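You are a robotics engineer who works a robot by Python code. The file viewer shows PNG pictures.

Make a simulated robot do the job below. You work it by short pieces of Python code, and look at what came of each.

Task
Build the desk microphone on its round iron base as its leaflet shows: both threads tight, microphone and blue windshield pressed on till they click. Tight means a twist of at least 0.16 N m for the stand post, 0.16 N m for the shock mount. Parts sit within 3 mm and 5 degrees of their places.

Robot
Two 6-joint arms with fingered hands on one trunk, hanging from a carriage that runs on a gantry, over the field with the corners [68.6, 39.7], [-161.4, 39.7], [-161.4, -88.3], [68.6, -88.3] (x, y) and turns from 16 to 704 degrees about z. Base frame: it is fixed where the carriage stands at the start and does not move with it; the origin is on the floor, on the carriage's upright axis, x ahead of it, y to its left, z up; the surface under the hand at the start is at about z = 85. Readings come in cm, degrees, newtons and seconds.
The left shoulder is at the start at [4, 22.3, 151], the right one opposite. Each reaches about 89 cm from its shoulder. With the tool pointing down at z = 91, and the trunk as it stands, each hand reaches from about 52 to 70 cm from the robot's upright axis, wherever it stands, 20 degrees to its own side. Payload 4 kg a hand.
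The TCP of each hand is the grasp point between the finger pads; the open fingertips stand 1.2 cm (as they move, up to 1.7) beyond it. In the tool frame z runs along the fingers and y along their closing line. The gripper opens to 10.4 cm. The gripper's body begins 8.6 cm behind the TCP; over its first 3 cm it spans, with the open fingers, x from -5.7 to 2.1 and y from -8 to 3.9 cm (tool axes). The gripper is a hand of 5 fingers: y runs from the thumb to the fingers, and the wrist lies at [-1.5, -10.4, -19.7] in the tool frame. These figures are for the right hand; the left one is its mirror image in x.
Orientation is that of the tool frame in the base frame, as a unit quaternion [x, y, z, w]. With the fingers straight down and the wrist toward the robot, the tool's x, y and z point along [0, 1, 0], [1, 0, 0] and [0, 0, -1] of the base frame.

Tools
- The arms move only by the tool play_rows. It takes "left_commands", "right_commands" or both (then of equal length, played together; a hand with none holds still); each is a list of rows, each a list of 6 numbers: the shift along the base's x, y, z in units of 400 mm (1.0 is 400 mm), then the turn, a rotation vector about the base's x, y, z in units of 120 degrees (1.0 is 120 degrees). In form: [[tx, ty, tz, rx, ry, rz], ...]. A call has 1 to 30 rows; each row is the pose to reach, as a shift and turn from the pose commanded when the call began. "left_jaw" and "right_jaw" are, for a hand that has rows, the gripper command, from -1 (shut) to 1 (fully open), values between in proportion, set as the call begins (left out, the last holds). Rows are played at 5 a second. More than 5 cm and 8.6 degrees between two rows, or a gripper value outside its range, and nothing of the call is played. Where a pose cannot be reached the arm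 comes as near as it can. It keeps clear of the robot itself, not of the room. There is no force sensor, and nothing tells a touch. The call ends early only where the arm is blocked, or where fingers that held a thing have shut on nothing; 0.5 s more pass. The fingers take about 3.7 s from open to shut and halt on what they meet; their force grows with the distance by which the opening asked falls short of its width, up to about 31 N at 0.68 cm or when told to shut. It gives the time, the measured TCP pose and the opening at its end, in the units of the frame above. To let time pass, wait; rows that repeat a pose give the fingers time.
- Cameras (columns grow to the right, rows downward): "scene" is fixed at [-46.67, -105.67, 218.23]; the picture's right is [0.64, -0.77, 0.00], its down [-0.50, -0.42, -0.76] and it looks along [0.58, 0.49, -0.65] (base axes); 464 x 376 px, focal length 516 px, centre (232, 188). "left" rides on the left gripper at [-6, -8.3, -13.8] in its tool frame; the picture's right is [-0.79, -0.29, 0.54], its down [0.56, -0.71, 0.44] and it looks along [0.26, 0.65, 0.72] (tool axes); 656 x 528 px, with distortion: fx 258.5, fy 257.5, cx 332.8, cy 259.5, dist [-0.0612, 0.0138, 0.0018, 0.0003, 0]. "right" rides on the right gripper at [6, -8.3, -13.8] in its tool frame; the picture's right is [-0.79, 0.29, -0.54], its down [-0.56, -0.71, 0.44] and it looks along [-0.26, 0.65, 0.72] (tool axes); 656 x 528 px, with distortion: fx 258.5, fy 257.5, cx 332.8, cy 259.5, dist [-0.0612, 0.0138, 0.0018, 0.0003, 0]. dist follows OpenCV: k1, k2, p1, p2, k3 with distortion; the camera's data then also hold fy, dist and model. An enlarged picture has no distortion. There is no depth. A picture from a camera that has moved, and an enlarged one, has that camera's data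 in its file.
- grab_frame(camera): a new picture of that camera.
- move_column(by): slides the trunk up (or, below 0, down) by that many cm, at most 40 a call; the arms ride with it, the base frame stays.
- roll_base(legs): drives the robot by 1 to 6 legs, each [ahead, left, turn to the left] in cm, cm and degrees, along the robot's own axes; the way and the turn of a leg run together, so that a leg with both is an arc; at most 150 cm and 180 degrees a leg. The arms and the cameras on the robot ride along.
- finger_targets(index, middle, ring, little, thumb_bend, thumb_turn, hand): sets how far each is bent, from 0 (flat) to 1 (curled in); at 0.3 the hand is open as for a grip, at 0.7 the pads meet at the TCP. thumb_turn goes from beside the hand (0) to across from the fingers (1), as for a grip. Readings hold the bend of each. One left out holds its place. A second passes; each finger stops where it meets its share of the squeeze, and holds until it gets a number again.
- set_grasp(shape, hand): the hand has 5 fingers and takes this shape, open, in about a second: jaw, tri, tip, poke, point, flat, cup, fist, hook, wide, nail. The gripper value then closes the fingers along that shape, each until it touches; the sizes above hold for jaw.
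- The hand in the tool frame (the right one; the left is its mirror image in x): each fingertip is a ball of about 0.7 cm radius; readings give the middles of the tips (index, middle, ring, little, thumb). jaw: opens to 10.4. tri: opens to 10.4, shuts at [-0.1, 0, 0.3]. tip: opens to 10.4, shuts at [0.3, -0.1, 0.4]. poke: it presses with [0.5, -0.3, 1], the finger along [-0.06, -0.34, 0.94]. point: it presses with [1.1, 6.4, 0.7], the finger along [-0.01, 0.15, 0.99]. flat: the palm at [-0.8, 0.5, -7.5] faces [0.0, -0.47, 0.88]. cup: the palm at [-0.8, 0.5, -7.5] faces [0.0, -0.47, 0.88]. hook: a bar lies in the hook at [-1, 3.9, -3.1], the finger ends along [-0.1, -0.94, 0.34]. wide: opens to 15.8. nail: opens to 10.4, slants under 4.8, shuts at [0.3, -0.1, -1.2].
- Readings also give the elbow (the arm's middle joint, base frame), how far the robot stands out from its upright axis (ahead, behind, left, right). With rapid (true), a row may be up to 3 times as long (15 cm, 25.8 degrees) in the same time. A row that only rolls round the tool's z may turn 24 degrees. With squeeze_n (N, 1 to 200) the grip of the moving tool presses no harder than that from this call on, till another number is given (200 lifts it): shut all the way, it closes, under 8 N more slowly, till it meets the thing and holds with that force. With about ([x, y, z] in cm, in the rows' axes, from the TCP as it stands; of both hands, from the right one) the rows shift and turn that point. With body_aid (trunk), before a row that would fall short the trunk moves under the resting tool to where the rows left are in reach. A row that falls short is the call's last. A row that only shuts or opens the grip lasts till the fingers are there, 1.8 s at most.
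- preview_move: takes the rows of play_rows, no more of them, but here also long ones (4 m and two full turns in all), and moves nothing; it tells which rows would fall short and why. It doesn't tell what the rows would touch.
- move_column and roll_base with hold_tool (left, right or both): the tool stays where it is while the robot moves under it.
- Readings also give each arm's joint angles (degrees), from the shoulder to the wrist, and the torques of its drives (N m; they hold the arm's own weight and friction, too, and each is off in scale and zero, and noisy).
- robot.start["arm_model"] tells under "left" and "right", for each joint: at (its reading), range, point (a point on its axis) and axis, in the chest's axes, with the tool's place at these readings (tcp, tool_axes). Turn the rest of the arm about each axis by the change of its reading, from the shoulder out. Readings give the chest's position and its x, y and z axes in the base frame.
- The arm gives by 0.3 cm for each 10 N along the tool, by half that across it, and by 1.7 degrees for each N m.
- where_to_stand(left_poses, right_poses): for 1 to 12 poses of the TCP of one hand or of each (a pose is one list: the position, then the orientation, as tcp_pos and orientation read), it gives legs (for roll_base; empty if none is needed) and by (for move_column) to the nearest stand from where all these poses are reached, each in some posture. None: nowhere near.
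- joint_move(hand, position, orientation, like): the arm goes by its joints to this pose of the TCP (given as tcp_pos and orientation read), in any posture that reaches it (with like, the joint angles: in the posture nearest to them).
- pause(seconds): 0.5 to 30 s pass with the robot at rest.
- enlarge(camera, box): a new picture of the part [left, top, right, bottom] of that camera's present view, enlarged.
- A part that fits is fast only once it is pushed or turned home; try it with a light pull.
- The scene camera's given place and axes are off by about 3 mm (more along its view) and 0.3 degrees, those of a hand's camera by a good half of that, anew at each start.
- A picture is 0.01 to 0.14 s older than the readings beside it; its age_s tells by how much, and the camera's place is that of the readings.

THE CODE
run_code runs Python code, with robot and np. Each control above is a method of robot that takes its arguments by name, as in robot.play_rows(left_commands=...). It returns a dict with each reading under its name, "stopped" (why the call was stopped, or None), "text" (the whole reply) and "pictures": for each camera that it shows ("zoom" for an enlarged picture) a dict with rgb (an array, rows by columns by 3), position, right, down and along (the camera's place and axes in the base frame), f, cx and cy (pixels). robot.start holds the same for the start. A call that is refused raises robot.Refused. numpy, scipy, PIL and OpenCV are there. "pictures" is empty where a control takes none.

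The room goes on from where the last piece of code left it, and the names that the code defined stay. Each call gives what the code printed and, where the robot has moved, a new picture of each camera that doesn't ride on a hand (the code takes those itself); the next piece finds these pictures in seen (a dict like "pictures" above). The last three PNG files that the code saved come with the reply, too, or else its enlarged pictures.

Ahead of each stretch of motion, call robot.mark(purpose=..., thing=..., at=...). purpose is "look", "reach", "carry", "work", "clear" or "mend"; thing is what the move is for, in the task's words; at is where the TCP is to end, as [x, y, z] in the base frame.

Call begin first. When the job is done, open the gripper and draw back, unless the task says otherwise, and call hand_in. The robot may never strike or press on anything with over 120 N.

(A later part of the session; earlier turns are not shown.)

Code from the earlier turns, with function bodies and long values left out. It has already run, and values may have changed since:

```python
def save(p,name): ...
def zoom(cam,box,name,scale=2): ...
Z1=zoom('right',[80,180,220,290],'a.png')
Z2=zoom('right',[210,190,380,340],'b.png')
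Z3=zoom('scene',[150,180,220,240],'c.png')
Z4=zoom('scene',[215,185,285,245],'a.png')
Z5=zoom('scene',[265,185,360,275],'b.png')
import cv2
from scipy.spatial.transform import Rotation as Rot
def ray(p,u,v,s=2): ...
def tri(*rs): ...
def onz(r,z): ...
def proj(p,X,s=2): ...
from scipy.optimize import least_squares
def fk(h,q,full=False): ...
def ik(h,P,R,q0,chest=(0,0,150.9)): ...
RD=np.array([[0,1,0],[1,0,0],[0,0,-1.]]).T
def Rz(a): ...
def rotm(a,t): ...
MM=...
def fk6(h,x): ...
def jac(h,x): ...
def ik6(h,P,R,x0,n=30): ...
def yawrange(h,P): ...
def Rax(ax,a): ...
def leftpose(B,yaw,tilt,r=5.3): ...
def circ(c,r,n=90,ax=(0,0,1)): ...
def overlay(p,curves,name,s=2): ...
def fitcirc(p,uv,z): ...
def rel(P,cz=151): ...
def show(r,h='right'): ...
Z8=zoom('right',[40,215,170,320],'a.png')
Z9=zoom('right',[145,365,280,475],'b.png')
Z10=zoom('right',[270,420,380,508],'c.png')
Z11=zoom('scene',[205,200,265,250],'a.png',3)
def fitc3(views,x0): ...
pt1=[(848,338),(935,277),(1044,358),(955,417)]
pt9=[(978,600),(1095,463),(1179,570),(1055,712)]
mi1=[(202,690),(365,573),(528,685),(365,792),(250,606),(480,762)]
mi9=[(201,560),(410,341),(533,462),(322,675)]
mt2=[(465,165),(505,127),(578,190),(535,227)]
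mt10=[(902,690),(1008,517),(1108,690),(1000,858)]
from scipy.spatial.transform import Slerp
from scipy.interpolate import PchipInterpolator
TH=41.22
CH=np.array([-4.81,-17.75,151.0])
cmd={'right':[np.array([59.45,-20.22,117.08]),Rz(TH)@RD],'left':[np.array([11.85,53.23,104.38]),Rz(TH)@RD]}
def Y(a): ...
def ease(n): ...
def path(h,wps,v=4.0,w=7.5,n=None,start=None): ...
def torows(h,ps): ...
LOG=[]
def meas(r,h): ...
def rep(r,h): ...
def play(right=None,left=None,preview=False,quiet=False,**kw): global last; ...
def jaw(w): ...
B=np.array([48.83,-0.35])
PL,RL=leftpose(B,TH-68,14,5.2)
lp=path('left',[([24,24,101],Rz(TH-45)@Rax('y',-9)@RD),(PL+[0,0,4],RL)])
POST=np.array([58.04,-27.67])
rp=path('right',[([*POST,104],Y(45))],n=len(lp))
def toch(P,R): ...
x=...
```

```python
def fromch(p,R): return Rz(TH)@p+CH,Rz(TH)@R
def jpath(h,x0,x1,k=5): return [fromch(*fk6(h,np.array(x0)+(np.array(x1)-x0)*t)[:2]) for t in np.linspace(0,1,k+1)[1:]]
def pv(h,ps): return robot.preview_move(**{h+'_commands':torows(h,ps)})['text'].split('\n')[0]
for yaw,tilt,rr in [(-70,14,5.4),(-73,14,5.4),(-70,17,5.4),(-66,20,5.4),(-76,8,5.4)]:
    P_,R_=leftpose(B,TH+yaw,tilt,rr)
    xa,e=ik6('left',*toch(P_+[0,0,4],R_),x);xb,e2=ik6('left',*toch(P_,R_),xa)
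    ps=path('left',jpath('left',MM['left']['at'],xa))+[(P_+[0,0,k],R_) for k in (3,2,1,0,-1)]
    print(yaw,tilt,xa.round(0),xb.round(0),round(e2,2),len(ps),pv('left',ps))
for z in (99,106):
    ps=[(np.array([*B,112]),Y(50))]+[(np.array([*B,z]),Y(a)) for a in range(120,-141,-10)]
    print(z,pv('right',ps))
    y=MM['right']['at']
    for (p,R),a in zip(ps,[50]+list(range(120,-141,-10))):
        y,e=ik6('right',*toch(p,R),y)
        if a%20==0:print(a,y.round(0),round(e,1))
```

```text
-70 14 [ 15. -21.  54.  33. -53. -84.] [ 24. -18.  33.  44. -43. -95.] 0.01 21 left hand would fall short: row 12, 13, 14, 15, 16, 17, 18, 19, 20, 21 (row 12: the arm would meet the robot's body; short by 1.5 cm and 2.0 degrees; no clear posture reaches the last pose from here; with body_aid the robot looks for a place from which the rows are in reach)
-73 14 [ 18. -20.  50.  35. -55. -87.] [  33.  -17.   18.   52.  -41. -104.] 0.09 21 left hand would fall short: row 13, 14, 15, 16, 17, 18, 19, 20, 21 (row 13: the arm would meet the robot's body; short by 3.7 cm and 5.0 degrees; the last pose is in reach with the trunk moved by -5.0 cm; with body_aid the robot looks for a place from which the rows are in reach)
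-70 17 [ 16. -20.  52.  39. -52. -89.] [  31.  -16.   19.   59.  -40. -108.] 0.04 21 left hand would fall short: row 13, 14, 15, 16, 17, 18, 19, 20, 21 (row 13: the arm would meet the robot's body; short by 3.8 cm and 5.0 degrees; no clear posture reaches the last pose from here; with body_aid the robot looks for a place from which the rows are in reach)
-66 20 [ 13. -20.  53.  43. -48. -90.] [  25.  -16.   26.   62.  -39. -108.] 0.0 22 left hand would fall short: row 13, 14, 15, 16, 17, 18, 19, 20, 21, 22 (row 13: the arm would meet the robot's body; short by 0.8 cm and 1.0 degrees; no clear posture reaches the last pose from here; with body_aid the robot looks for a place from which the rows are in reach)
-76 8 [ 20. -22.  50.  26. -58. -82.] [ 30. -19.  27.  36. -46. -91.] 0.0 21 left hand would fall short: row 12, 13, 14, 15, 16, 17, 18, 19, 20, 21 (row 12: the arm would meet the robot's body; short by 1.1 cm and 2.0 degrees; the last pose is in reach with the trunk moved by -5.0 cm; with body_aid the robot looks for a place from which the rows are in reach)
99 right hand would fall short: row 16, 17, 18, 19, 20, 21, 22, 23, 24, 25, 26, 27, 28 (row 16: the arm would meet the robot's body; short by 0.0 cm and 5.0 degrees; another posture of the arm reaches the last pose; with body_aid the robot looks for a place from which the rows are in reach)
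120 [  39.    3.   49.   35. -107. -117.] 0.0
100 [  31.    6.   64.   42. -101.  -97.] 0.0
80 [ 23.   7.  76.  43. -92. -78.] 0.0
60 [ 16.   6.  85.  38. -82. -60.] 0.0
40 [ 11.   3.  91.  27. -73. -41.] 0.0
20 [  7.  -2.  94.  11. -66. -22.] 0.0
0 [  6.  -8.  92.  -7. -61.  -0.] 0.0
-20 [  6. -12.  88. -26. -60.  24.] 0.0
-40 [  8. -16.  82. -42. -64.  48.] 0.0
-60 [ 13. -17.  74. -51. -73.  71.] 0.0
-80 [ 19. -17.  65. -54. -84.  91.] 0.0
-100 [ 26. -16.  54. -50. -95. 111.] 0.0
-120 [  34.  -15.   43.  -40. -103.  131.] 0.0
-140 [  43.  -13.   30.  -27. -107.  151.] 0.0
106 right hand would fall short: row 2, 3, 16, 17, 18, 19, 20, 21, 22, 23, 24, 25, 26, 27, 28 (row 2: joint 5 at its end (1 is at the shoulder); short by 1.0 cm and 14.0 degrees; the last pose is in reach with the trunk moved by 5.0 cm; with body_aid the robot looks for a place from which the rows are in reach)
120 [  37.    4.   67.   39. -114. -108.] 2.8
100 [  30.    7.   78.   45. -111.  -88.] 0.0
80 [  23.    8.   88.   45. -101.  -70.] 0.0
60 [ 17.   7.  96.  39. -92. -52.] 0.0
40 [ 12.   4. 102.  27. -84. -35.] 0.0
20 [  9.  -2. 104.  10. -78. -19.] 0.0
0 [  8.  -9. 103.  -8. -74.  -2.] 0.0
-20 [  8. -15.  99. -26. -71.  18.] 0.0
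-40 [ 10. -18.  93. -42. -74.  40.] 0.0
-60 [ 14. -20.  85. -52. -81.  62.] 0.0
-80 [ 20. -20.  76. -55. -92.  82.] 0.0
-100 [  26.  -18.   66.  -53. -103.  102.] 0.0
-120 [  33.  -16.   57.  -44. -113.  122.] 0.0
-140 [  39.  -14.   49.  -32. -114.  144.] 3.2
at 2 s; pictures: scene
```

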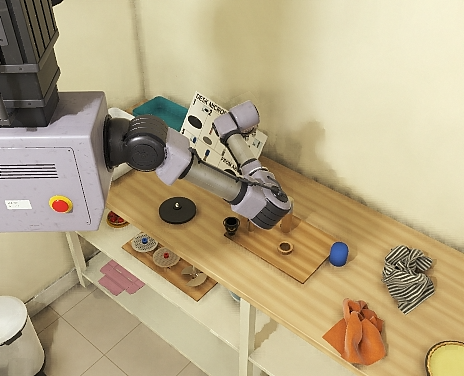

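```python
import re
lim={}
for pitch in (0,8,14,20,26,32,40):
  for el in (40,85):
    rolls=list(range(-6,-23,-1))
    ps=[fromch(*fk6('left',[pitch,ro,el,20,-55,-40])[:2]) for ro in [10]+rolls]
    t=pv('left',ps);m=re.search(r'row (\d+)',t)
    print(pitch,el,rolls[int(m.group(1))-2] if m else None,t[t.find('('):][:70] if m else t[:60])
```

```text
0 40 -12 (row 8: the arm would meet the robot's body; short by 0.6 cm and 0.0 d
0 85 -12 (row 8: the arm would meet the robot's body; short by 0.4 cm and 0.0 d
8 40 -12 (row 8: the arm would meet the robot's body; short by 0.8 cm and 1.0 d
8 85 -12 (row 8: the arm would meet the robot's body; short by 0.6 cm and 1.0 d
14 40 -12 (row 8: the arm would meet the robot's body; short by 1.4 cm and 1.0 d
14 85 -12 (row 8: the arm would meet the robot's body; short by 0.8 cm and 1.0 d
20 40 -12 (row 8: the arm would meet the robot's body; short by 0.5 cm and 0.0 d
20 85 -13 (row 9: the arm would meet the robot's body; short by 1.2 cm and 1.0 d
26 40 -15 (row 11: the arm would meet the robot's body; short by 1.7 cm and 1.0 
26 85 -15 (row 11: the arm would meet the robot's body; short by 1.1 cm and 1.0 
32 40 -17 (row 13: the arm would meet the robot's body; short by 1.0 cm and 1.0 
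32 85 -17 (row 13: the arm would meet the robot's body; short by 0.5 cm and 0.0 
40 40 -20 (row 16: the arm would meet the robot's body; short by 1.2 cm and 1.0 
40 85 -20 (row 16: the arm would meet the robot's body; short by 0.8 cm and 1.0
at 2 s; pictures: scene
```

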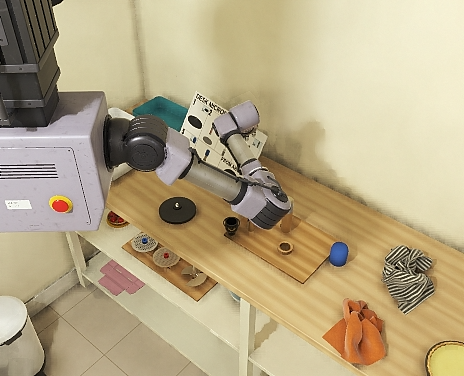

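```python
def okq(x): return x[1]>np.interp(x[0],[18,26,32,40,55],[-11,-13,-15.5,-18.5,-22]) and x[2]>12 and abs(x[4])<112
def yawrange2(h,P,a0s=(40,0,80,-40,-70)):
    best=None
    for a0 in a0s:
        x,e=ik6(h,P,Rz(a0)@RD,MM[h]['at'])
        if e<.05 and okq(x):best=a0;break
    if best is None:return None
    out=[]
    for sg in (-1,1):
        y=x;a=best
        while abs(a)<260:
            y2,e=ik6(h,P,Rz(a+sg*5)@RD,y,12)
            if e>.05 or np.abs(y2-y).max()>45 or not okq(y2):break
            y=y2;a+=sg*5
        out.append(a)
    return tuple(out)
for cz in (156,151,146,141):
 for X in (48,52,56,60):
  for Yy in (-18,-22,-26,-30):
    ok=[]
    for yaw in (-40,-50,-60,-70,-80,-90):
        for tilt in (10,20):
            P,R=leftpose((X,Yy),yaw,tilt,5.5)
            x,e=ik6('left',P-[0,0,cz],R,[30,-15,40,60,-50,-90])
            if e<.05 and okq(x): ok.append((yaw,tilt,int(x[2])))
    print(cz,X,Yy,yawrange2('right',np.array([X,Yy,98.5-cz])),yawrange2('right',np.array([X,Yy,105.5-cz])),ok)
```

```text
156 48 -18 (15, 155) (20, 110) []
156 48 -22 (-10, 155) (-5, 110) []
156 48 -26 (-45, 150) (-30, 110) []
156 48 -30 (-165, 135) (-130, 110) []
156 52 -18 (10, 115) (15, 160) []
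156 52 -22 (-20, 115) (-10, 160) []
156 52 -26 (-60, 110) (-40, 155) []
156 52 -30 (-130, 100) (-165, 140) []
156 56 -18 (0, 90) (10, 120) []
156 56 -22 (-25, 90) (-15, 115) []
156 56 -26 (-100, 85) (-50, 110) []
156 56 -30 (-105, 80) (-130, 105) []
156 60 -18 (-10, 70) (5, 95) []
156 60 -22 (-75, 65) (-25, 90) []
156 60 -26 (-80, 65) (-105, 85) []
156 60 -30 (-80, 55) (-105, 80) []
151 48 -18 (20, 120) (25, 95) []
151 48 -22 (-5, 120) (0, 95) []
151 48 -26 (-35, 120) (-25, 95) []
151 48 -30 (-140, 120) (-115, 100) []
151 52 -18 (15, 145) (20, 100) []
151 52 -22 (-10, 140) (-5, 100) []
151 52 -26 (-45, 135) (-30, 100) []
151 52 -30 (-155, 125) (-120, 100) []
151 56 -18 (10, 110) (15, 140) [(-70, 10, 17)]
151 56 -22 (-15, 110) (-10, 135) []
151 56 -26 (-120, 105) (-40, 130) []
151 56 -30 (-120, 95) (-150, 120) []
151 60 -18 (0, 85) (5, 110) []
151 60 -22 (-35, 85) (-20, 105) []
151 60 -26 (-95, 80) (-120, 100) []
151 60 -30 (-100, 75) (-120, 95) []
146 48 -18 (25, 100) (30, 80) []
146 48 -22 (0, 100) (5, 85) []
146 48 -26 (-25, 100) (-20, 90) []
146 48 -30 (-120, 100) (-55, 90) []
146 52 -18 (20, 110) (25, 90) [(-80, 20, 35)]
146 52 -22 (-5, 110) (0, 90) [(-80, 20, 21)]
146 52 -26 (-35, 110) (-25, 90) []
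146 52 -30 (-125, 110) (-105, 90) []
146 56 -18 (15, 130) (20, 95) [(-80, 10, 28)]
146 56 -22 (-10, 125) (-5, 95) []
146 56 -26 (-40, 120) (-35, 95) []
146 56 -30 (-140, 115) (-115, 95) []
146 60 -18 (5, 100) (10, 120) [(-70, 10, 34)]
146 60 -22 (-20, 100) (-15, 120) []
146 60 -26 (-110, 95) (-130, 115) []
146 60 -30 (-115, 90) (-130, 105) []
141 48 -18 (25, 90) (30, 70) []
141 48 -22 (5, 90) (10, 75) []
141 48 -26 (-20, 90) (-15, 80) []
141 48 -30 (-60, 95) (-50, 85) []
141 52 -18 (20, 95) (25, 75) [(-90, 20, 32)]
141 52 -22 (0, 95) (5, 75) []
141 52 -26 (-25, 95) (-20, 80) []
141 52 -30 (-110, 95) (-95, 85) []
141 56 -18 (15, 105) (20, 80) [(-80, 20, 42)]
141 56 -22 (-5, 100) (-5, 80) [(-80, 20, 35)]
141 56 -26 (-35, 100) (-30, 85) []
141 56 -30 (-120, 100) (-100, 85) []
141 60 -18 (10, 115) (10, 95) [(-80, 10, 31)]
141 60 -22 (-15, 115) (-15, 95) []
141 60 -26 (-125, 110) (-105, 90) []
141 60 -30 (-125, 100) (-110, 95) []
at 2 s; pictures: none, as the robot has not moved
```

```python
robot.mark(purpose='reach',thing='stand post',at=[58.0,-27.7,96.6])
r=robot.set_grasp(shape='tri',hand='right');show(r)
r=play(path('right',[([*POST,103.0],Y(45))]),right_jaw=jaw(6.0));show(r)
R2=robot.grab_frame(camera='right')['pictures']['right'];save(R2,'a.png')
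def zat(cam,X,half,name,P=None):
    P=P or robot.grab_frame(camera=cam)['pictures'][cam]
    u,v=proj(P,X,1)[0];W,H=P['rgb'].shape[1],P['rgb'].shape[0];hv=half*H/W
    u=np.clip(u,half,W-half);v=np.clip(v,hv,H-hv)
    return zoom(cam,[int(u-half),int(v-hv),int(u+half),int(v+hv)],name)
Z14=zat('right',[*POST,95],70,'b.png',R2)
Z15=zat('right',[52.2,-23.6,91],60,'c.png',R2)
```

```text
t 3.4 stopped None
  right tcp_pos [59.44, -20.26, 117.11]
  right orientation [0.413, 0.911, 0.0, 0.0]
  right gripper_width 10.4
  right bend [0.3, 0.3, 0.93, 0.93, 0.3, 0.98]
  right fingertips [[1.08, 5.83, 0.25], [-1.02, 5.91, 0.43], [-2.61, -0.73, -5.11], [-4.18, -0.98, -5.65], [0.0, -5.91, 0.19]]
  right joint angles [-5.1, 53.6, 0.0, 119.2, 40.0, -68.3, 25.0]
  right joint torques [8.04, 13.14, -0.56, 5.41, -1.03, 0.65, -0.04]
right t 5.4 stop None pos [ 58.22 -27.62 103.14] err [0.18 0.05 0.14] rot err [ 0.23 -0.01 -0.  ] w 5.97 
   q [-8.7, 55.5, 0.0, 92.8, 84.4, -57.4, -52.9] tau [7.16, 15.31, -0.27, 4.78, -0.36, 0.28, 0.07] chest [-4.82, -17.72, 150.97]
t 5.4 stopped None
  right tcp_pos [58.22, -27.62, 103.14]
  right orientation [0.033, 0.999, 0.002, 0.0]
  right gripper_width 5.97
  right bend [0.47, 0.47, 0.95, 0.96, 0.47, 1.0]
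  right fingertips [[0.87, 3.67, 0.46], [-1.11, 3.71, 0.35], [-2.55, -0.72, -5.54], [-4.19, -0.9, -6.13], [0.08, -3.81, 0.3]]
  right joint angles [-8.7, 55.5, 0.0, 92.8, 84.4, -57.4, -52.9]
  right joint torques [7.16, 15.31, -0.27, 4.78, -0.36, 0.28, 0.07]
at 5 s; pictures: scene, a.png, b.png, c.png
```

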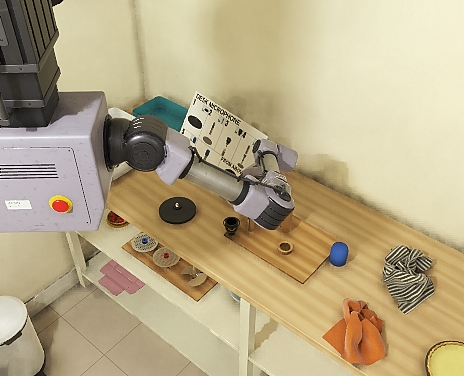

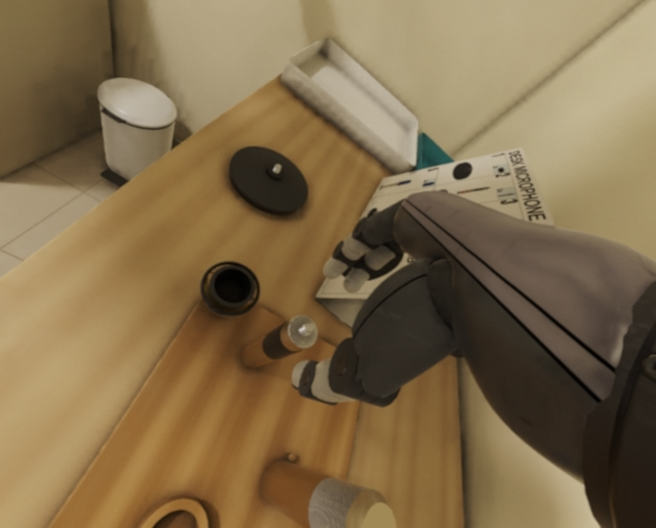

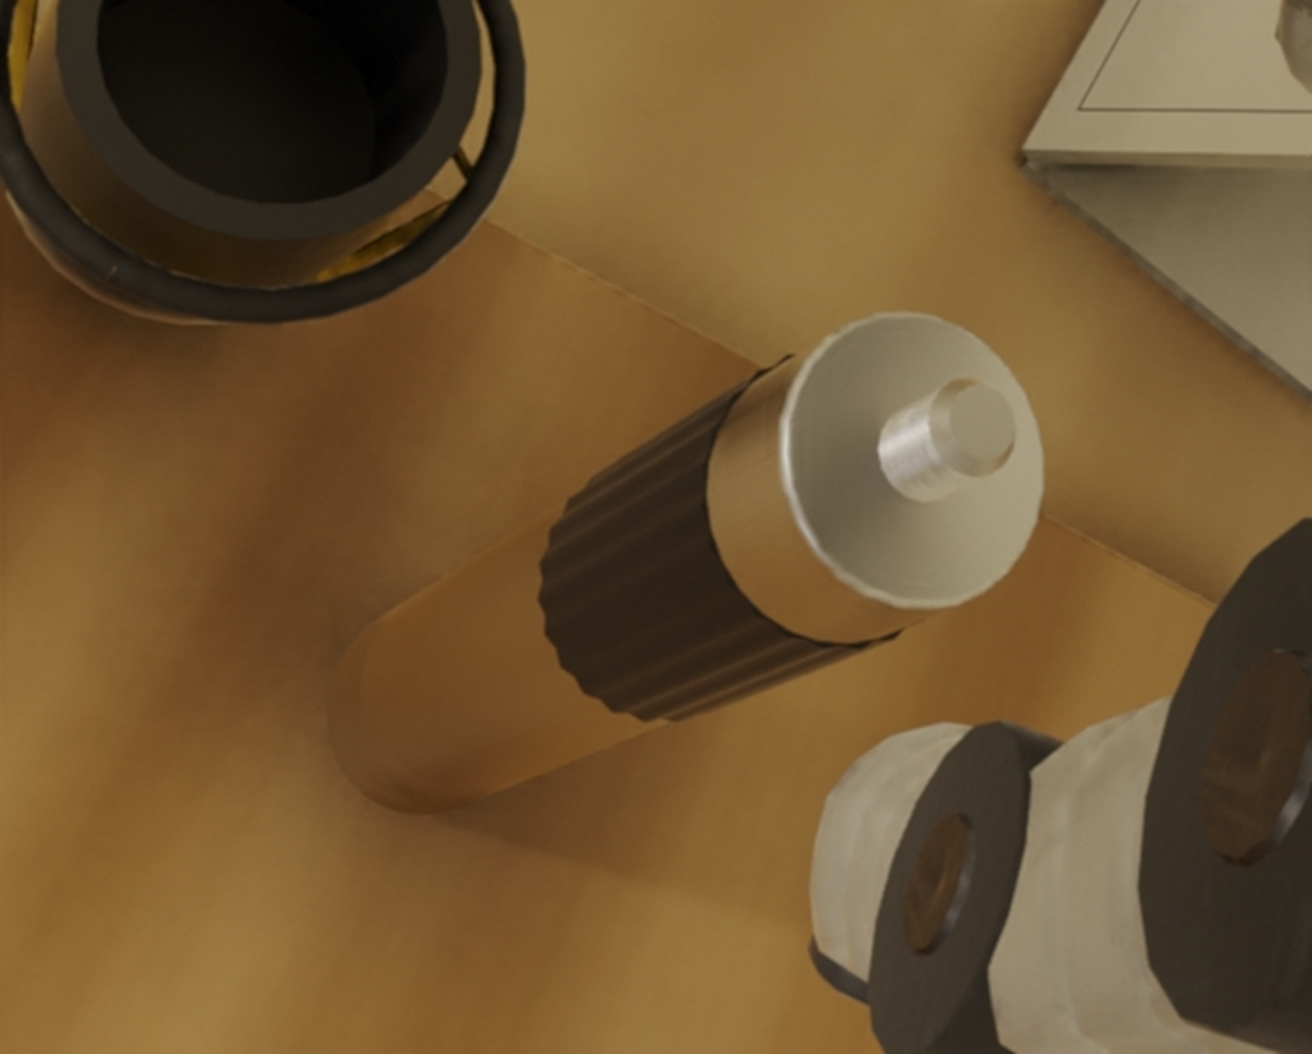

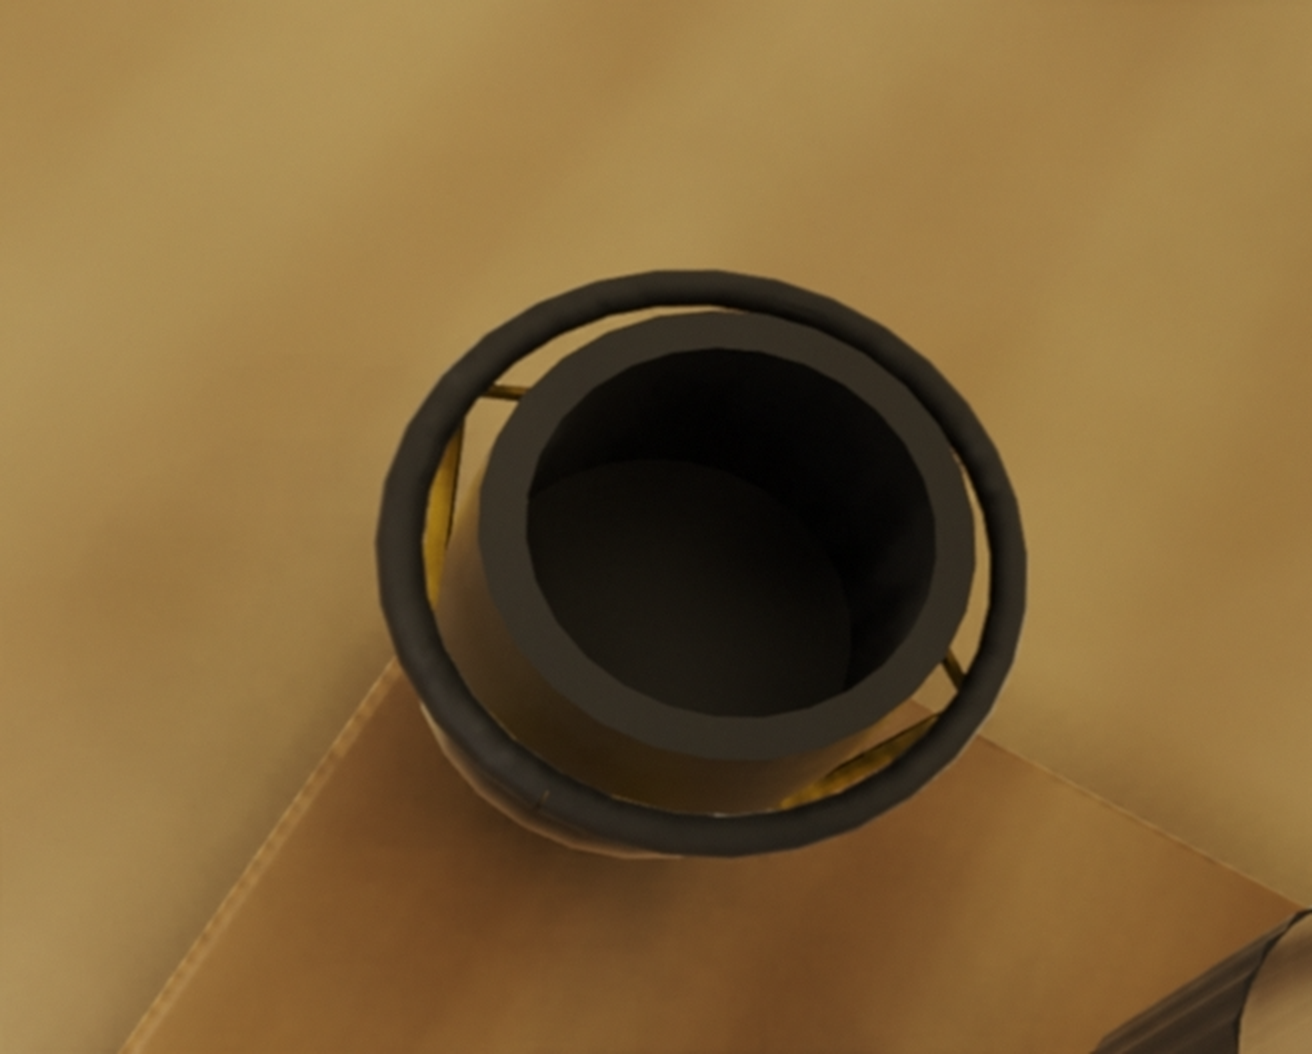

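```python
pt14=[(781,445),(905,311),(1044,468),(922,609),(822,343),(1005,572)]
mi15=[(527,510),(720,349),(936,545),(752,717),(590,388),(882,672)]
print('post stud',tri(ray(Z1,957,301),ray(Z9,1111,591),ray(Z14,982,423)))
print('post top',fitc3([(Z1,pt1,2),(Z9,pt9,2),(Z14,pt14,2)],[58,-27.7,99.4,1.2]),fitcirc(Z14,pt14,99.47))
print('mount in',fitc3([(Z1,mi1,2),(Z9,mi9,2),(Z15,mi15,2)],[51.9,-23.8,93.1,1.8]),fitcirc(Z15,mi15,92.4))
def zfit(p,uv,c,s=2):
    f=lambda x:[np.linalg.norm(onz(ray(p,u,v,s),x[0])[:2]-c)-x[1] for u,v in uv]
    q=least_squares(f,[p['position'][2]-22,1.5]);return q.x,np.abs(q.fun).max().round(3)
c=fitcirc(Z14,pt14,99.47)[0][:2]
print('band top',zfit(Z14,[(790,356),(730,405),(707,490),(750,600),(850,643),(898,633)],c))
print('band bot',zfit(Z14,[(567,500),(540,570),(548,640),(583,692),(645,720)],c))
print('bot',zfit(Z14,[(365,628),(330,690),(345,770),(410,812),(460,803)],c))
c=fitcirc(Z15,mi15,92.4)[0][:2]
print('floor',zfit(Z15,[(535,492),(650,459),(770,493),(835,570),(850,640)],c))
print('ring',zfit(Z15,[(398,540),(690,287),(1008,570),(725,837),(490,365),(925,765)],c))
print('outer',zfit(Z15,[(479,515),(720,311),(976,545),(745,760)],c))
Z16=zat('right',[*B,88],50,'a.png',R2)
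Z17=zat('right',[65.6,-37.5,96],80,'b.png',R2)
```

```text
post stud (array([ 58.3 , -27.73, 100.33]), [0.19, 0.19, 0.31])
post top (array([ 58.41, -27.73,  99.09,   1.25]), np.float64(0.25)) (array([ 58.47, -27.96,   1.22]), np.float64(0.008411967868447556))
mount in (array([ 52.52, -23.53,  91.82,   1.87]), np.float64(0.253)) (array([ 52.69, -23.91,   1.83]), np.float64(0.029357920024323247))
band top (array([98.1 ,  1.27]), np.float64(0.017))
band bot (array([94.09,  1.3 ]), np.float64(0.024))
bot (array([116.88,  10.23]), np.float64(0.0))
floor (array([116.88,  11.79]), np.float64(0.0))
ring (array([91.79,  2.74]), np.float64(0.04))
outer (array([92.41,  2.21]), np.float64(0.007))
at 5 s; pictures: a.png, b.png
```

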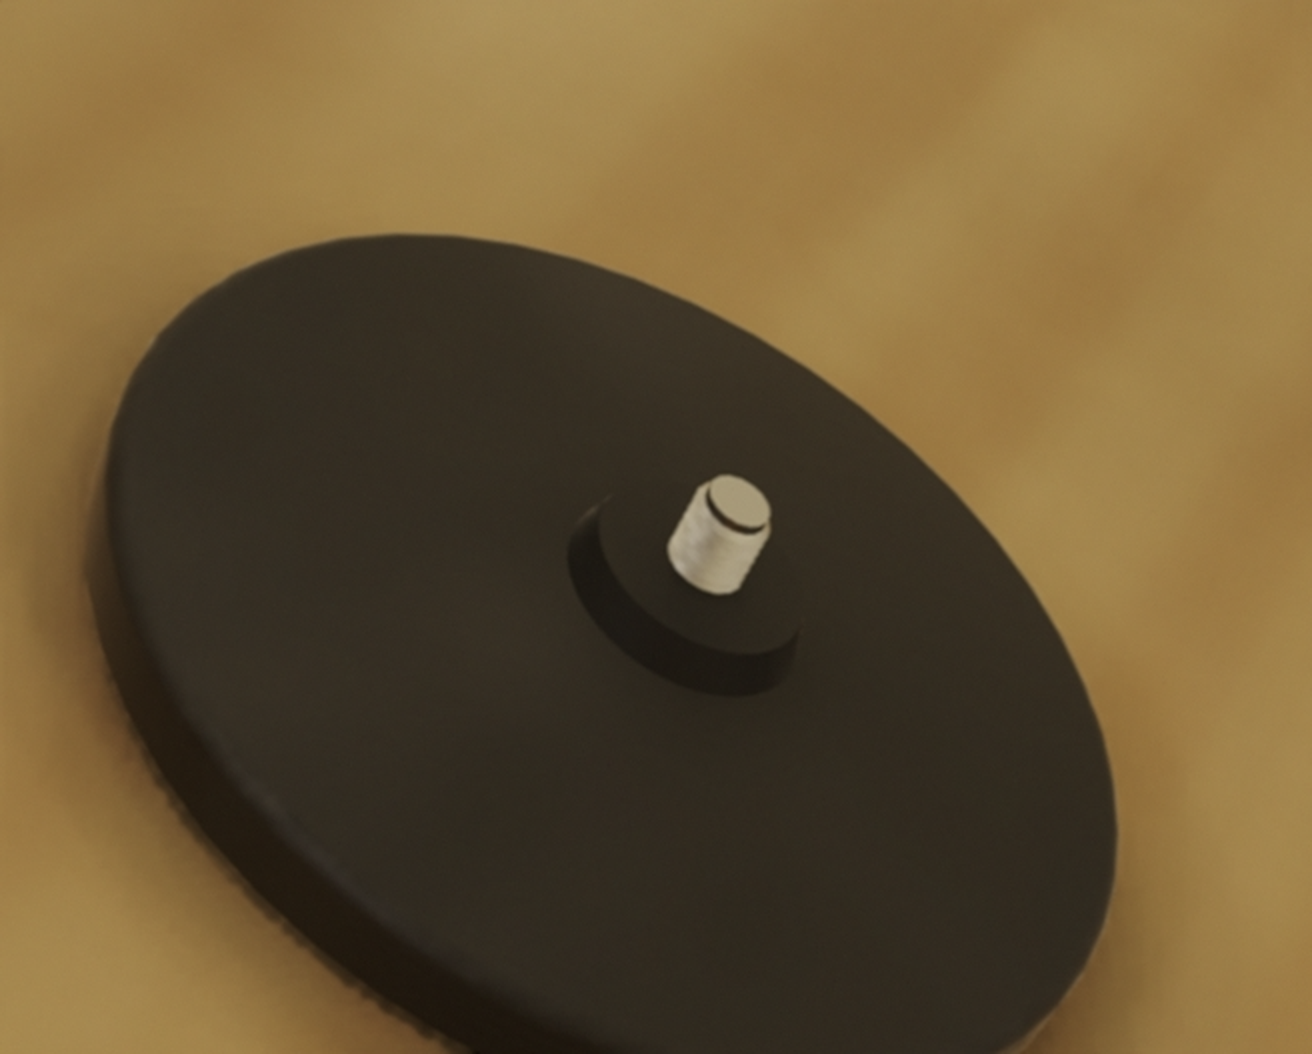

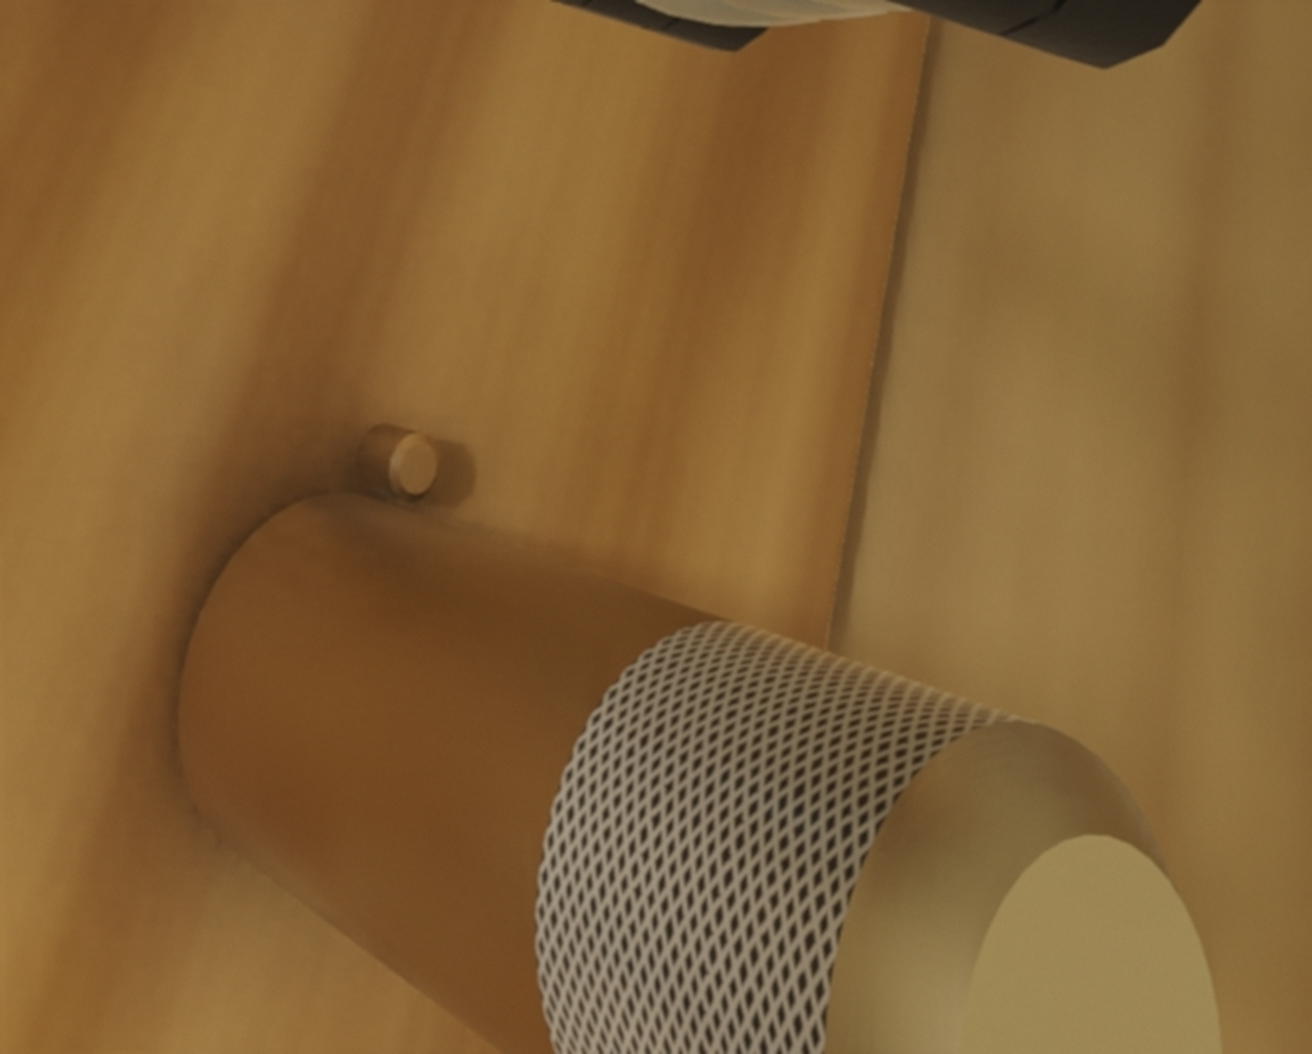

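```python
# bundle adjustment; obs: (name, picture, cam, uv list, scale); 1 uv = point, several = horizontal circle
OBS=[]
def add(n,p,cam,uv,s=2): OBS.append((n,p,cam,np.array(uv,float).reshape(-1,2),s))
for p,uv in [(Z1,(957,301)),(Z9,(1111,591)),(Z14,(982,423))]: add('pstud',p,'right',uv)
add('pstud',Z4,'scene',(488,189))
for p,uv in [(Z2,(259,407)),(Z10,(337,291)),(Z17,(417,465))]: add('peg',p,'right',uv)
add('bstud',Z8,'right',(695,441));add('bstud',Z16,'right',(740,501));add('bstud',Z3,'scene',(364,297))
add('leaf',Z1,'right',(479,161));add('leaf',Z14,'right',(1081,108));add('leaf',Z4,'scene',(270,262))
add('ringc',Z2,'right',(349,790));add('ringc',Z5,'scene',(236,516))
for p,uv in [(Z1,pt1),(Z9,pt9),(Z14,pt14)]: add('ptop',p,'right',uv)
for p,uv in [(Z1,mi1),(Z9,mi9),(Z15,mi15)]: add('mtop',p,'right',uv)
add('mtop',Z11,'scene',[(500,487),(620,402),(741,487),(620,571)],3)
add('mic',Z2,'right',mt2);add('mic',Z10,'right',mt10);add('mic',Z17,'right',[(957,1020),(1000,885),(1093,834),(1180,895),(1221,1040)]);add('mic',Z5,'scene',[(235,115),(267,94),(300,116),(267,136)])
add('pbot',Z1,'right',[(795,725),(815,770),(872,790),(925,775),(950,745)]);add('pbot',Z9,'right',[(735,560),(755,495),(820,455),(765,628)]);add('pbot',Z14,'right',[(365,628),(330,690),(345,770),(410,812),(460,803)])
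X0=dict(pstud=[58.2,-27.7,100.5],peg=[65.9,-35.2,87.6],bstud=[48.8,-.3,89.4],leaf=[63.5,-15.5,87],ringc=[57.8,-42.4,88],ptop=[58.2,-27.7,99.4,1.22],mtop=[52.4,-23.6,92.2,1.83],mic=[65.7,-37.5,101.4,1.29],pbot=[58.2,-27.7,86.4,1.22])
def corr(p,*ds):
    q=dict(p);A=np.array([p['right'],p['down'],p['along']],float).T;pos=np.array(p['position'],float)
    for d in ds:
        pos=pos+A@d[:3];A=A@rotm3(d[3:])
    q.update(position=pos,right=A[:,0],down=A[:,1],along=A[:,2]);return q
def rotm3(v): return cv2.Rodrigues(np.radians(np.array(v,float)))[0]
def vkey(p): return tuple(np.round(p['position'],2))
def BA(same=()):
    global CAL,VN,XS
    names=list(X0);views=sorted({vkey(o[1]) for o in OBS if o[2]!='scene'});cams=['right','scene','left']
    x0=np.concatenate([X0[n] for n in names]+[np.zeros(6*(len(views)+3))])
    def un(x):
        i=0;X={}
        for n in names:X[n]=x[i:i+len(X0[n])];i+=len(X0[n])
        C={c:x[i+6*k:i+6*k+6] for k,c in enumerate(cams)};i+=18
        return X,C,{v:x[i+6*k:i+6*k+6] for k,v in enumerate(views)}
    def f(x):
        X,C,V=un(x);e=[]
        for n,p,cam,uv,s in OBS:
            q=corr(p,C[cam]) if cam=='scene' else corr(p,V[vkey(p)],C[cam]);sg=.05 if cam=='scene' else .025
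            for u,v in uv:
                o,d=ray(q,u,v,s)
                if len(X[n])==3:e+=list(np.cross(X[n]-o,d)/sg)
                else:e.append((np.linalg.norm(onz((o,d),X[n][2])[:2]-X[n][:2])-X[n][3])/sg)
        for c in cams:e+=list(C[c]/(np.array([.3,.3,.6,.3,.3,.3]) if c=='scene' else .18))
        for v in views:e+=list(V[v]/[.07,.07,.07,.1,.1,.1])
        for a,b in same:e+=list((X[a][:2]-X[b][:2])/.02)
        return np.array(e)
    s=least_squares(f,x0);XS,CAL,VN=un(s.x);sd=un(np.sqrt(np.diag(np.linalg.inv(s.jac.T@s.jac))))
    print('cost',2*s.cost,len(s.fun)-len(x0))
    for n in names:print(n,XS[n],sd[0][n])
    for c in cams:print(c,CAL[c],sd[1][c])
    for v in views:print(np.array(v),VN[v])
SAME=[('pstud','ptop'),('ptop','pbot')]
BA(SAME)
Z18=zoom('right',[280,235,400,335],'a.png')
```

```text
cost 44.771427889684446 83
pstud [ 58.43 -27.52 100.35] [0.09 0.09 0.21]
peg [ 66.4  -35.11  87.26] [0.12 0.1  0.25]
bstud [49.06 -0.12 89.24] [0.11 0.14 0.25]
leaf [ 64.25 -15.14  86.23] [0.14 0.14 0.29]
ringc [ 58.15 -42.53  87.67] [0.12 0.1  0.25]
ptop [ 58.43 -27.52  99.2    1.24] [0.09 0.09 0.21 0.01]
mtop [ 52.54 -23.45  92.03   1.85] [0.09 0.09 0.22 0.01]
mic [ 66.1  -37.38 101.28   1.31] [0.11 0.1  0.21 0.01]
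pbot [ 58.43 -27.51  86.22   1.25] [0.09 0.09 0.24 0.01]
right [-0.   -0.3   0.14  0.02  0.03 -0.24] [0.11 0.1  0.14 0.1  0.1  0.11]
scene [ 0.02  0.04  0.35 -0.09  0.21  0.13] [0.27 0.27 0.46 0.1  0.09 0.13]
left [ 0.  0. -0. -0.  0. -0.] [0.18 0.18 0.18 0.18 0.18 0.18]
[ 38.46 -38.27 130.97] [-0.    0.03  0.02  0.01  0.04 -0.01]
[ 49.33 -21.24 130.88] [ 0.06 -0.05  0.02 -0.05  0.01 -0.03]
[ 51.73 -35.66 116.88] [-0.06 -0.02 -0.02  0.04 -0.04 -0.04]
at 5 s; pictures: a.png
```

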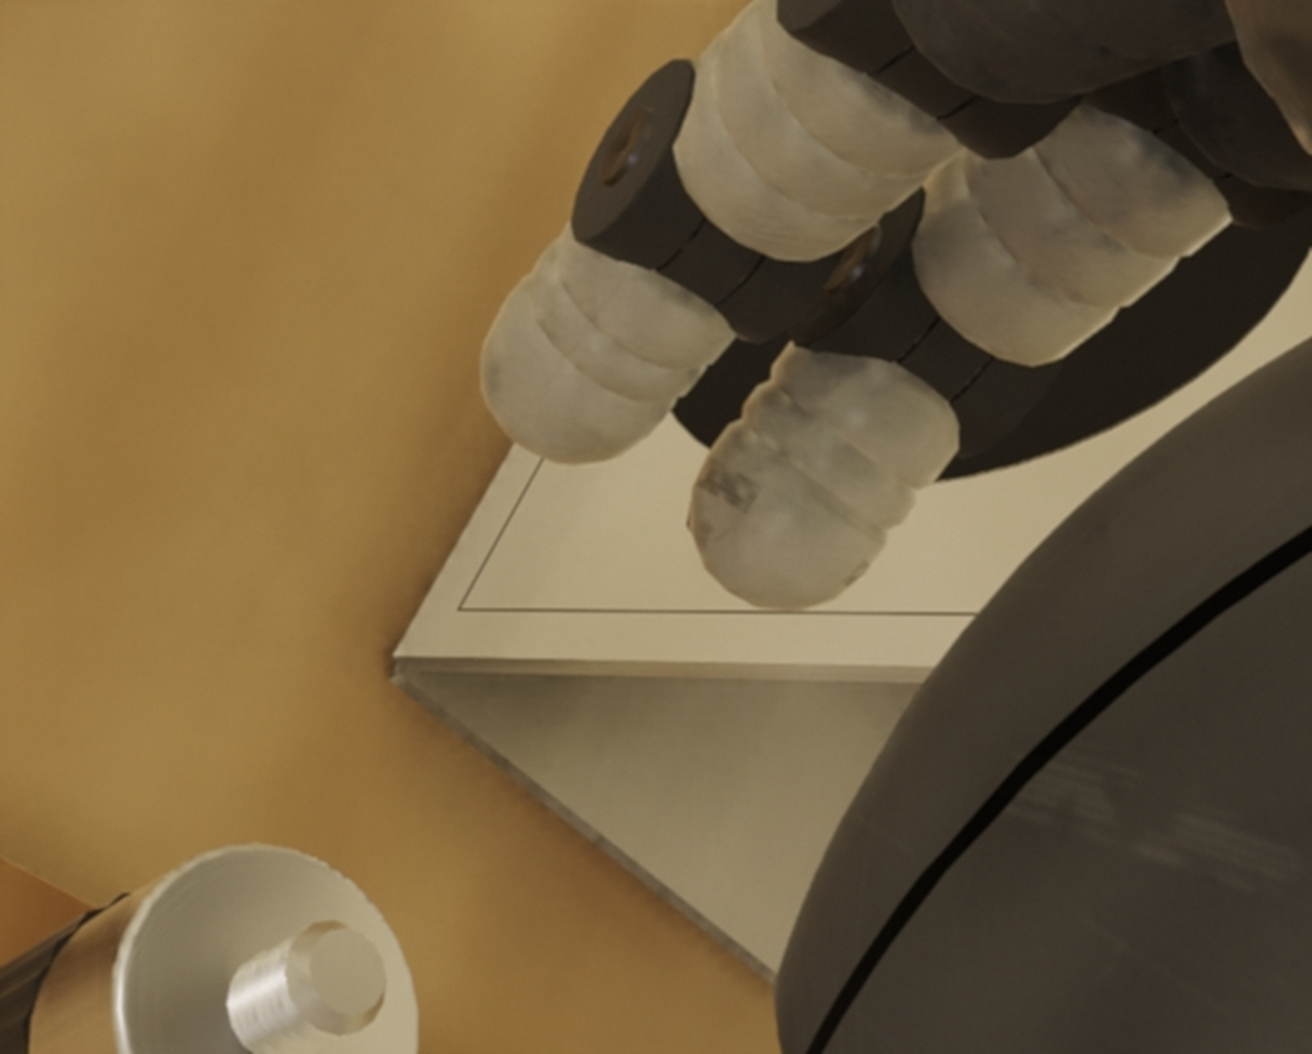

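```python
p,R=meas(last,'right');tips=np.array(last['right_fingertips'])
print(proj(Z18,p+tips[:2]@R.T),proj(corr(Z18,CAL['right']),p+tips[:2]@R.T),Z18['f']*2/19)
CT=R.T@(R2['position']-p);CA=R.T@np.array([R2['right'],R2['down'],R2['along']]).T;print(CT,CA)
```

```text
[[548.24 330.61]
 [771.85 468.93]] [[546.14 373.68]
 [770.75 512.94]] 141.97894736842105
[  5.95  -8.4  -13.77] [[-0.79 -0.56 -0.26]
 [ 0.29 -0.71  0.65]
 [-0.54  0.44  0.72]]
at 5 s; pictures: none, as the robot has not moved
```

```python
r=play(path('right',[([58.2,-27.59,96.4],Y(45))],v=2),right_jaw=jaw(4.2))
Z19=zat('right',[58.4,-27.5,94],75,'a.png');m19=meas(r,'right')
r=play([tuple(cmd['right'])],right_jaw=-1,squeeze_n=20);show(r)
Z20=zat('right',[58.4,-27.5,94],75,'b.png');m20=meas(r,'right')
```

```text
right t 6.9 stop None pos [ 58.18 -27.45  96.58] err [-0.02  0.14  0.18] rot err [ 0.23 -0.01 -0.23] w 4.06 
   q [-2.5, 44.8, 0.0, 80.9, 78.4, -60.3, -62.6] tau [6.96, 14.36, -0.43, 5.41, -0.24, 0.39, -0.01] chest [-4.82, -17.72, 150.97]
right t 8.6 stop None pos [ 58.15 -27.46  96.54] err [-0.05  0.13  0.14] rot err [ 0.23 -0.01 -0.23] w 1.72 
   q [-2.5, 44.8, 0.0, 80.9, 78.3, -60.3, -62.6] tau [8.52, 14.6, 0.03, 5.65, -0.15, 0.36, 0.05] chest [-4.83, -17.72, 150.97]
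t 8.6 stopped None
  right tcp_pos [58.15, -27.46, 96.54]
  right orientation [0.035, 0.999, 0.002, 0.0]
  right gripper_width 1.72
  right bend [0.64, 0.64, 0.98, 0.99, 0.63, 1.0]
  right fingertips [[0.72, 1.48, 0.35], [-1.01, 1.61, 0.4], [-2.56, -0.69, -6.01], [-4.21, -1.03, -6.6], [-0.01, -1.62, 0.26]]
  right joint angles [-2.5, 44.8, 0.0, 80.9, 78.3, -60.3, -62.6]
  right joint torques [8.52, 14.6, 0.03, 5.65, -0.15, 0.36, 0.05]
at 9 s; pictures: scene, a.png, b.png
```

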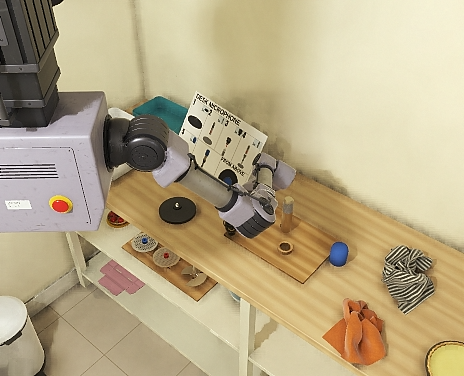

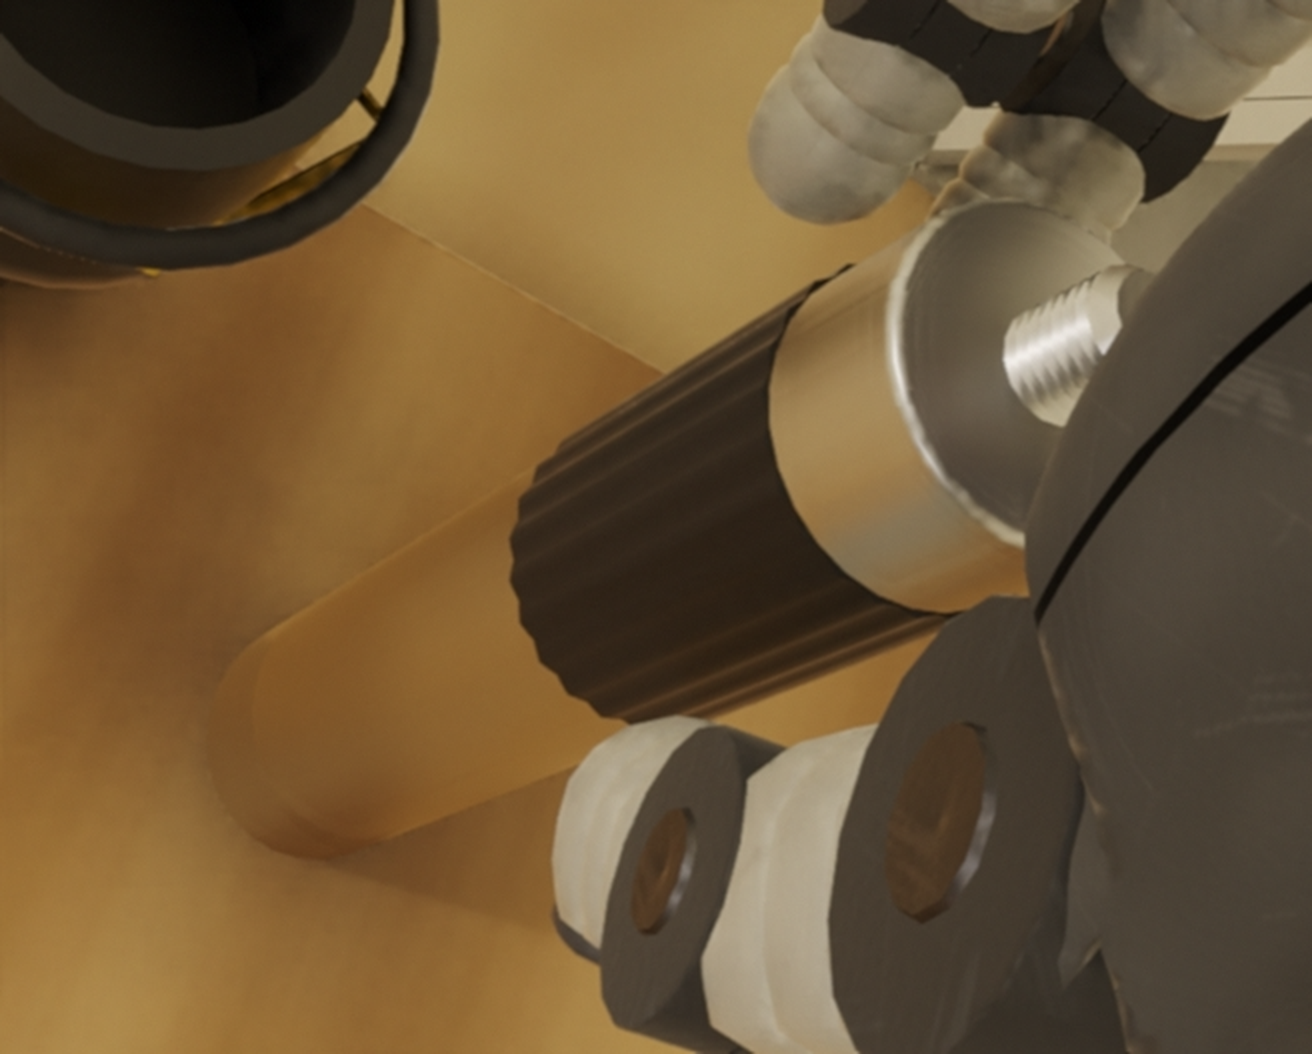

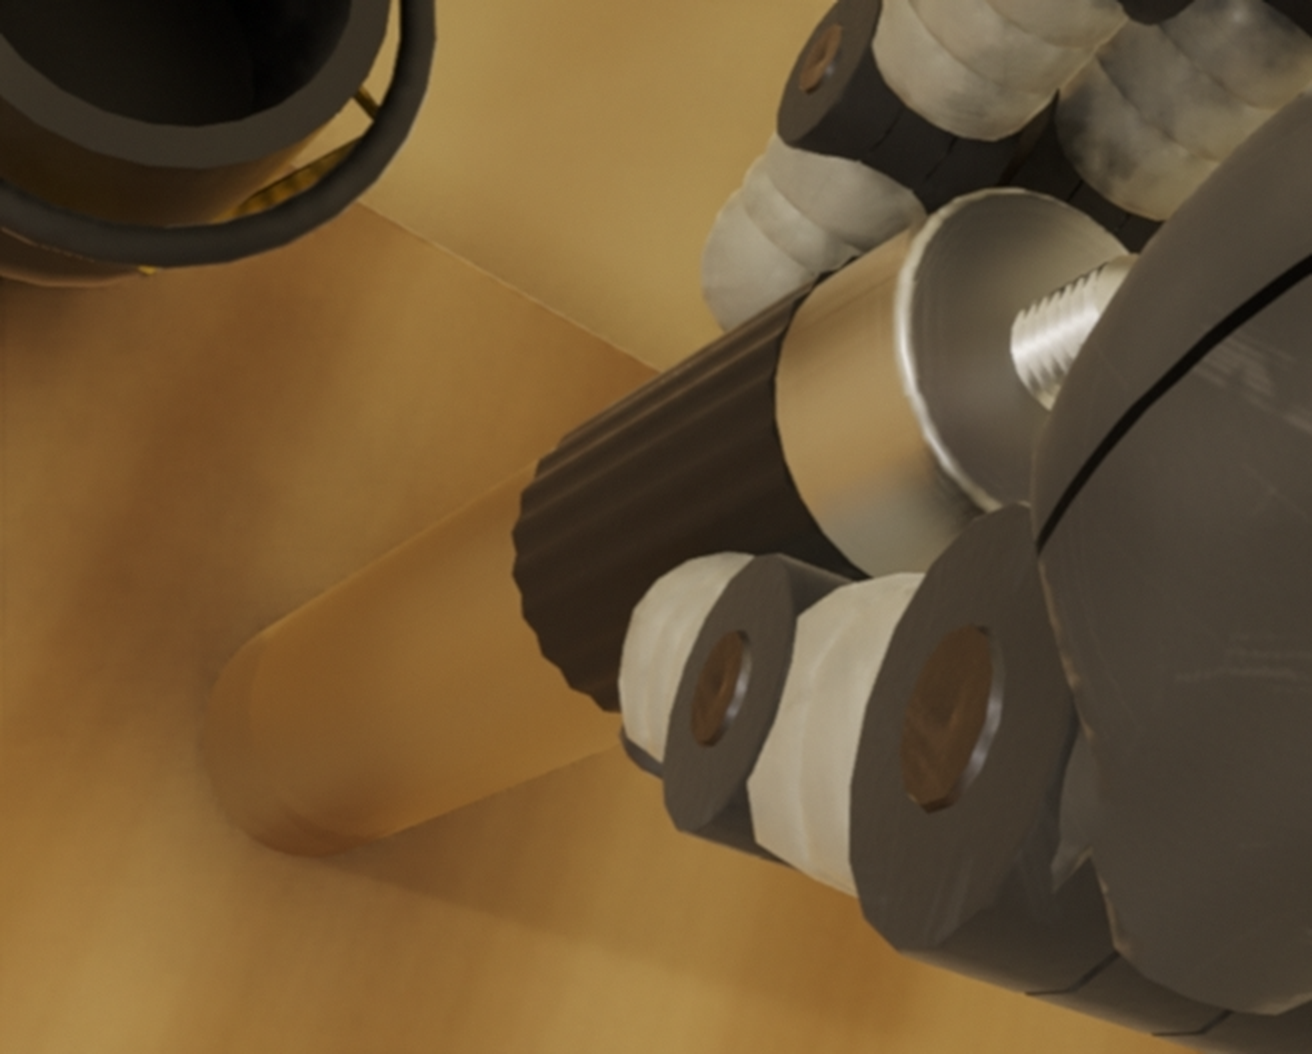

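```python
B=np.array([49.02,-0.14])
for th in (41,47,53):
  st=B-(Rz(th)@[54.5,-31,0])[:2];print(th,st)
  for n,P in dict(mount=(52.5,-23.5,91),mic=(66.1,-37.4,98.5),shield=(66.8,-58.2,89.5),postdn=(*B,99),mountdn=(*B,106),micup=(*B,121),micdn=(*B,116),shup=(*B,126)).items():
    print('  ',n,rel(P),yawrange2('right',rel(P)),yawrange2('right',rel(P,146)) if n=='shield' else '')
robot.mark(purpose='carry',thing='stand post',at=[49.0,-0.1,99.0])
r=play(path('right',[([58.2,-27.59,104.5],Y(45))],v=2.2))
Z21=zoom('right',[230,275,380,395],'a.png');m21=meas(r,'right')
```

```text
41 [-12.45 -12.5 ]
   mount [ 41.8  -50.91 -60.  ] (-155, 70) 
   mic [ 42.95 -70.33 -52.5 ] (-115, 5) 
   shield [ 29.83 -86.48 -61.5 ] None None
   postdn [ 54.5 -31.  -52. ] (-135, 105) 
   mountdn [ 54.5 -31.  -45. ] (-125, 110) 
   micup [ 54.5 -31.  -30. ] (-85, 75) 
   micdn [ 54.5 -31.  -35. ] (-95, 85) 
   shup [ 54.5 -31.  -25. ] (-70, 65) 
47 [-10.82 -18.86]
   mount [ 39.79 -49.48 -60.  ] (-170, 90) 
   mic [ 38.9 -68.9 -52.5] (-135, 20) 
   shield [ 24.16 -83.6  -61.5 ] None (-100, -50)
   postdn [ 54.5 -31.  -52. ] (-135, 105) 
   mountdn [ 54.5 -31.  -45. ] (-125, 110) 
   micup [ 54.5 -31.  -30. ] (-85, 75) 
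   micdn [ 54.5 -31.  -35. ] (-95, 85) 
   shup [ 54.5 -31.  -25. ] (-70, 65) 
53 [ -8.54 -25.01]
   mount [ 37.94 -47.84 -60.  ] (-185, 120) 
   mic [ 35.02 -67.06 -52.5 ] (-160, 40) 
   shield [ 18.83 -80.14 -61.5 ] (-115, -45) (-140, -25)
   postdn [ 54.5 -31.  -52. ] (-135, 105) 
   mountdn [ 54.5 -31.  -45. ] (-125, 110) 
   micup [ 54.5 -31.  -30. ] (-85, 75) 
   micdn [ 54.5 -31.  -35. ] (-95, 85) 
   shup [ 54.5 -31.  -25. ] (-70, 65) 
right t 10.4 stop None pos [ 58.14 -27.46 104.62] err [-0.06  0.13  0.12] rot err [ 0.11 -0.   -0.23] w 1.66 
   q [-9.5, 57.9, 0.0, 95.0, 85.3, -56.7, -50.6] tau [7.92, 16.04, -0.49, 4.28, -0.28, 0.48, -0.02] chest [-4.83, -17.72, 150.97]
at 10 s; pictures: scene, a.png
```

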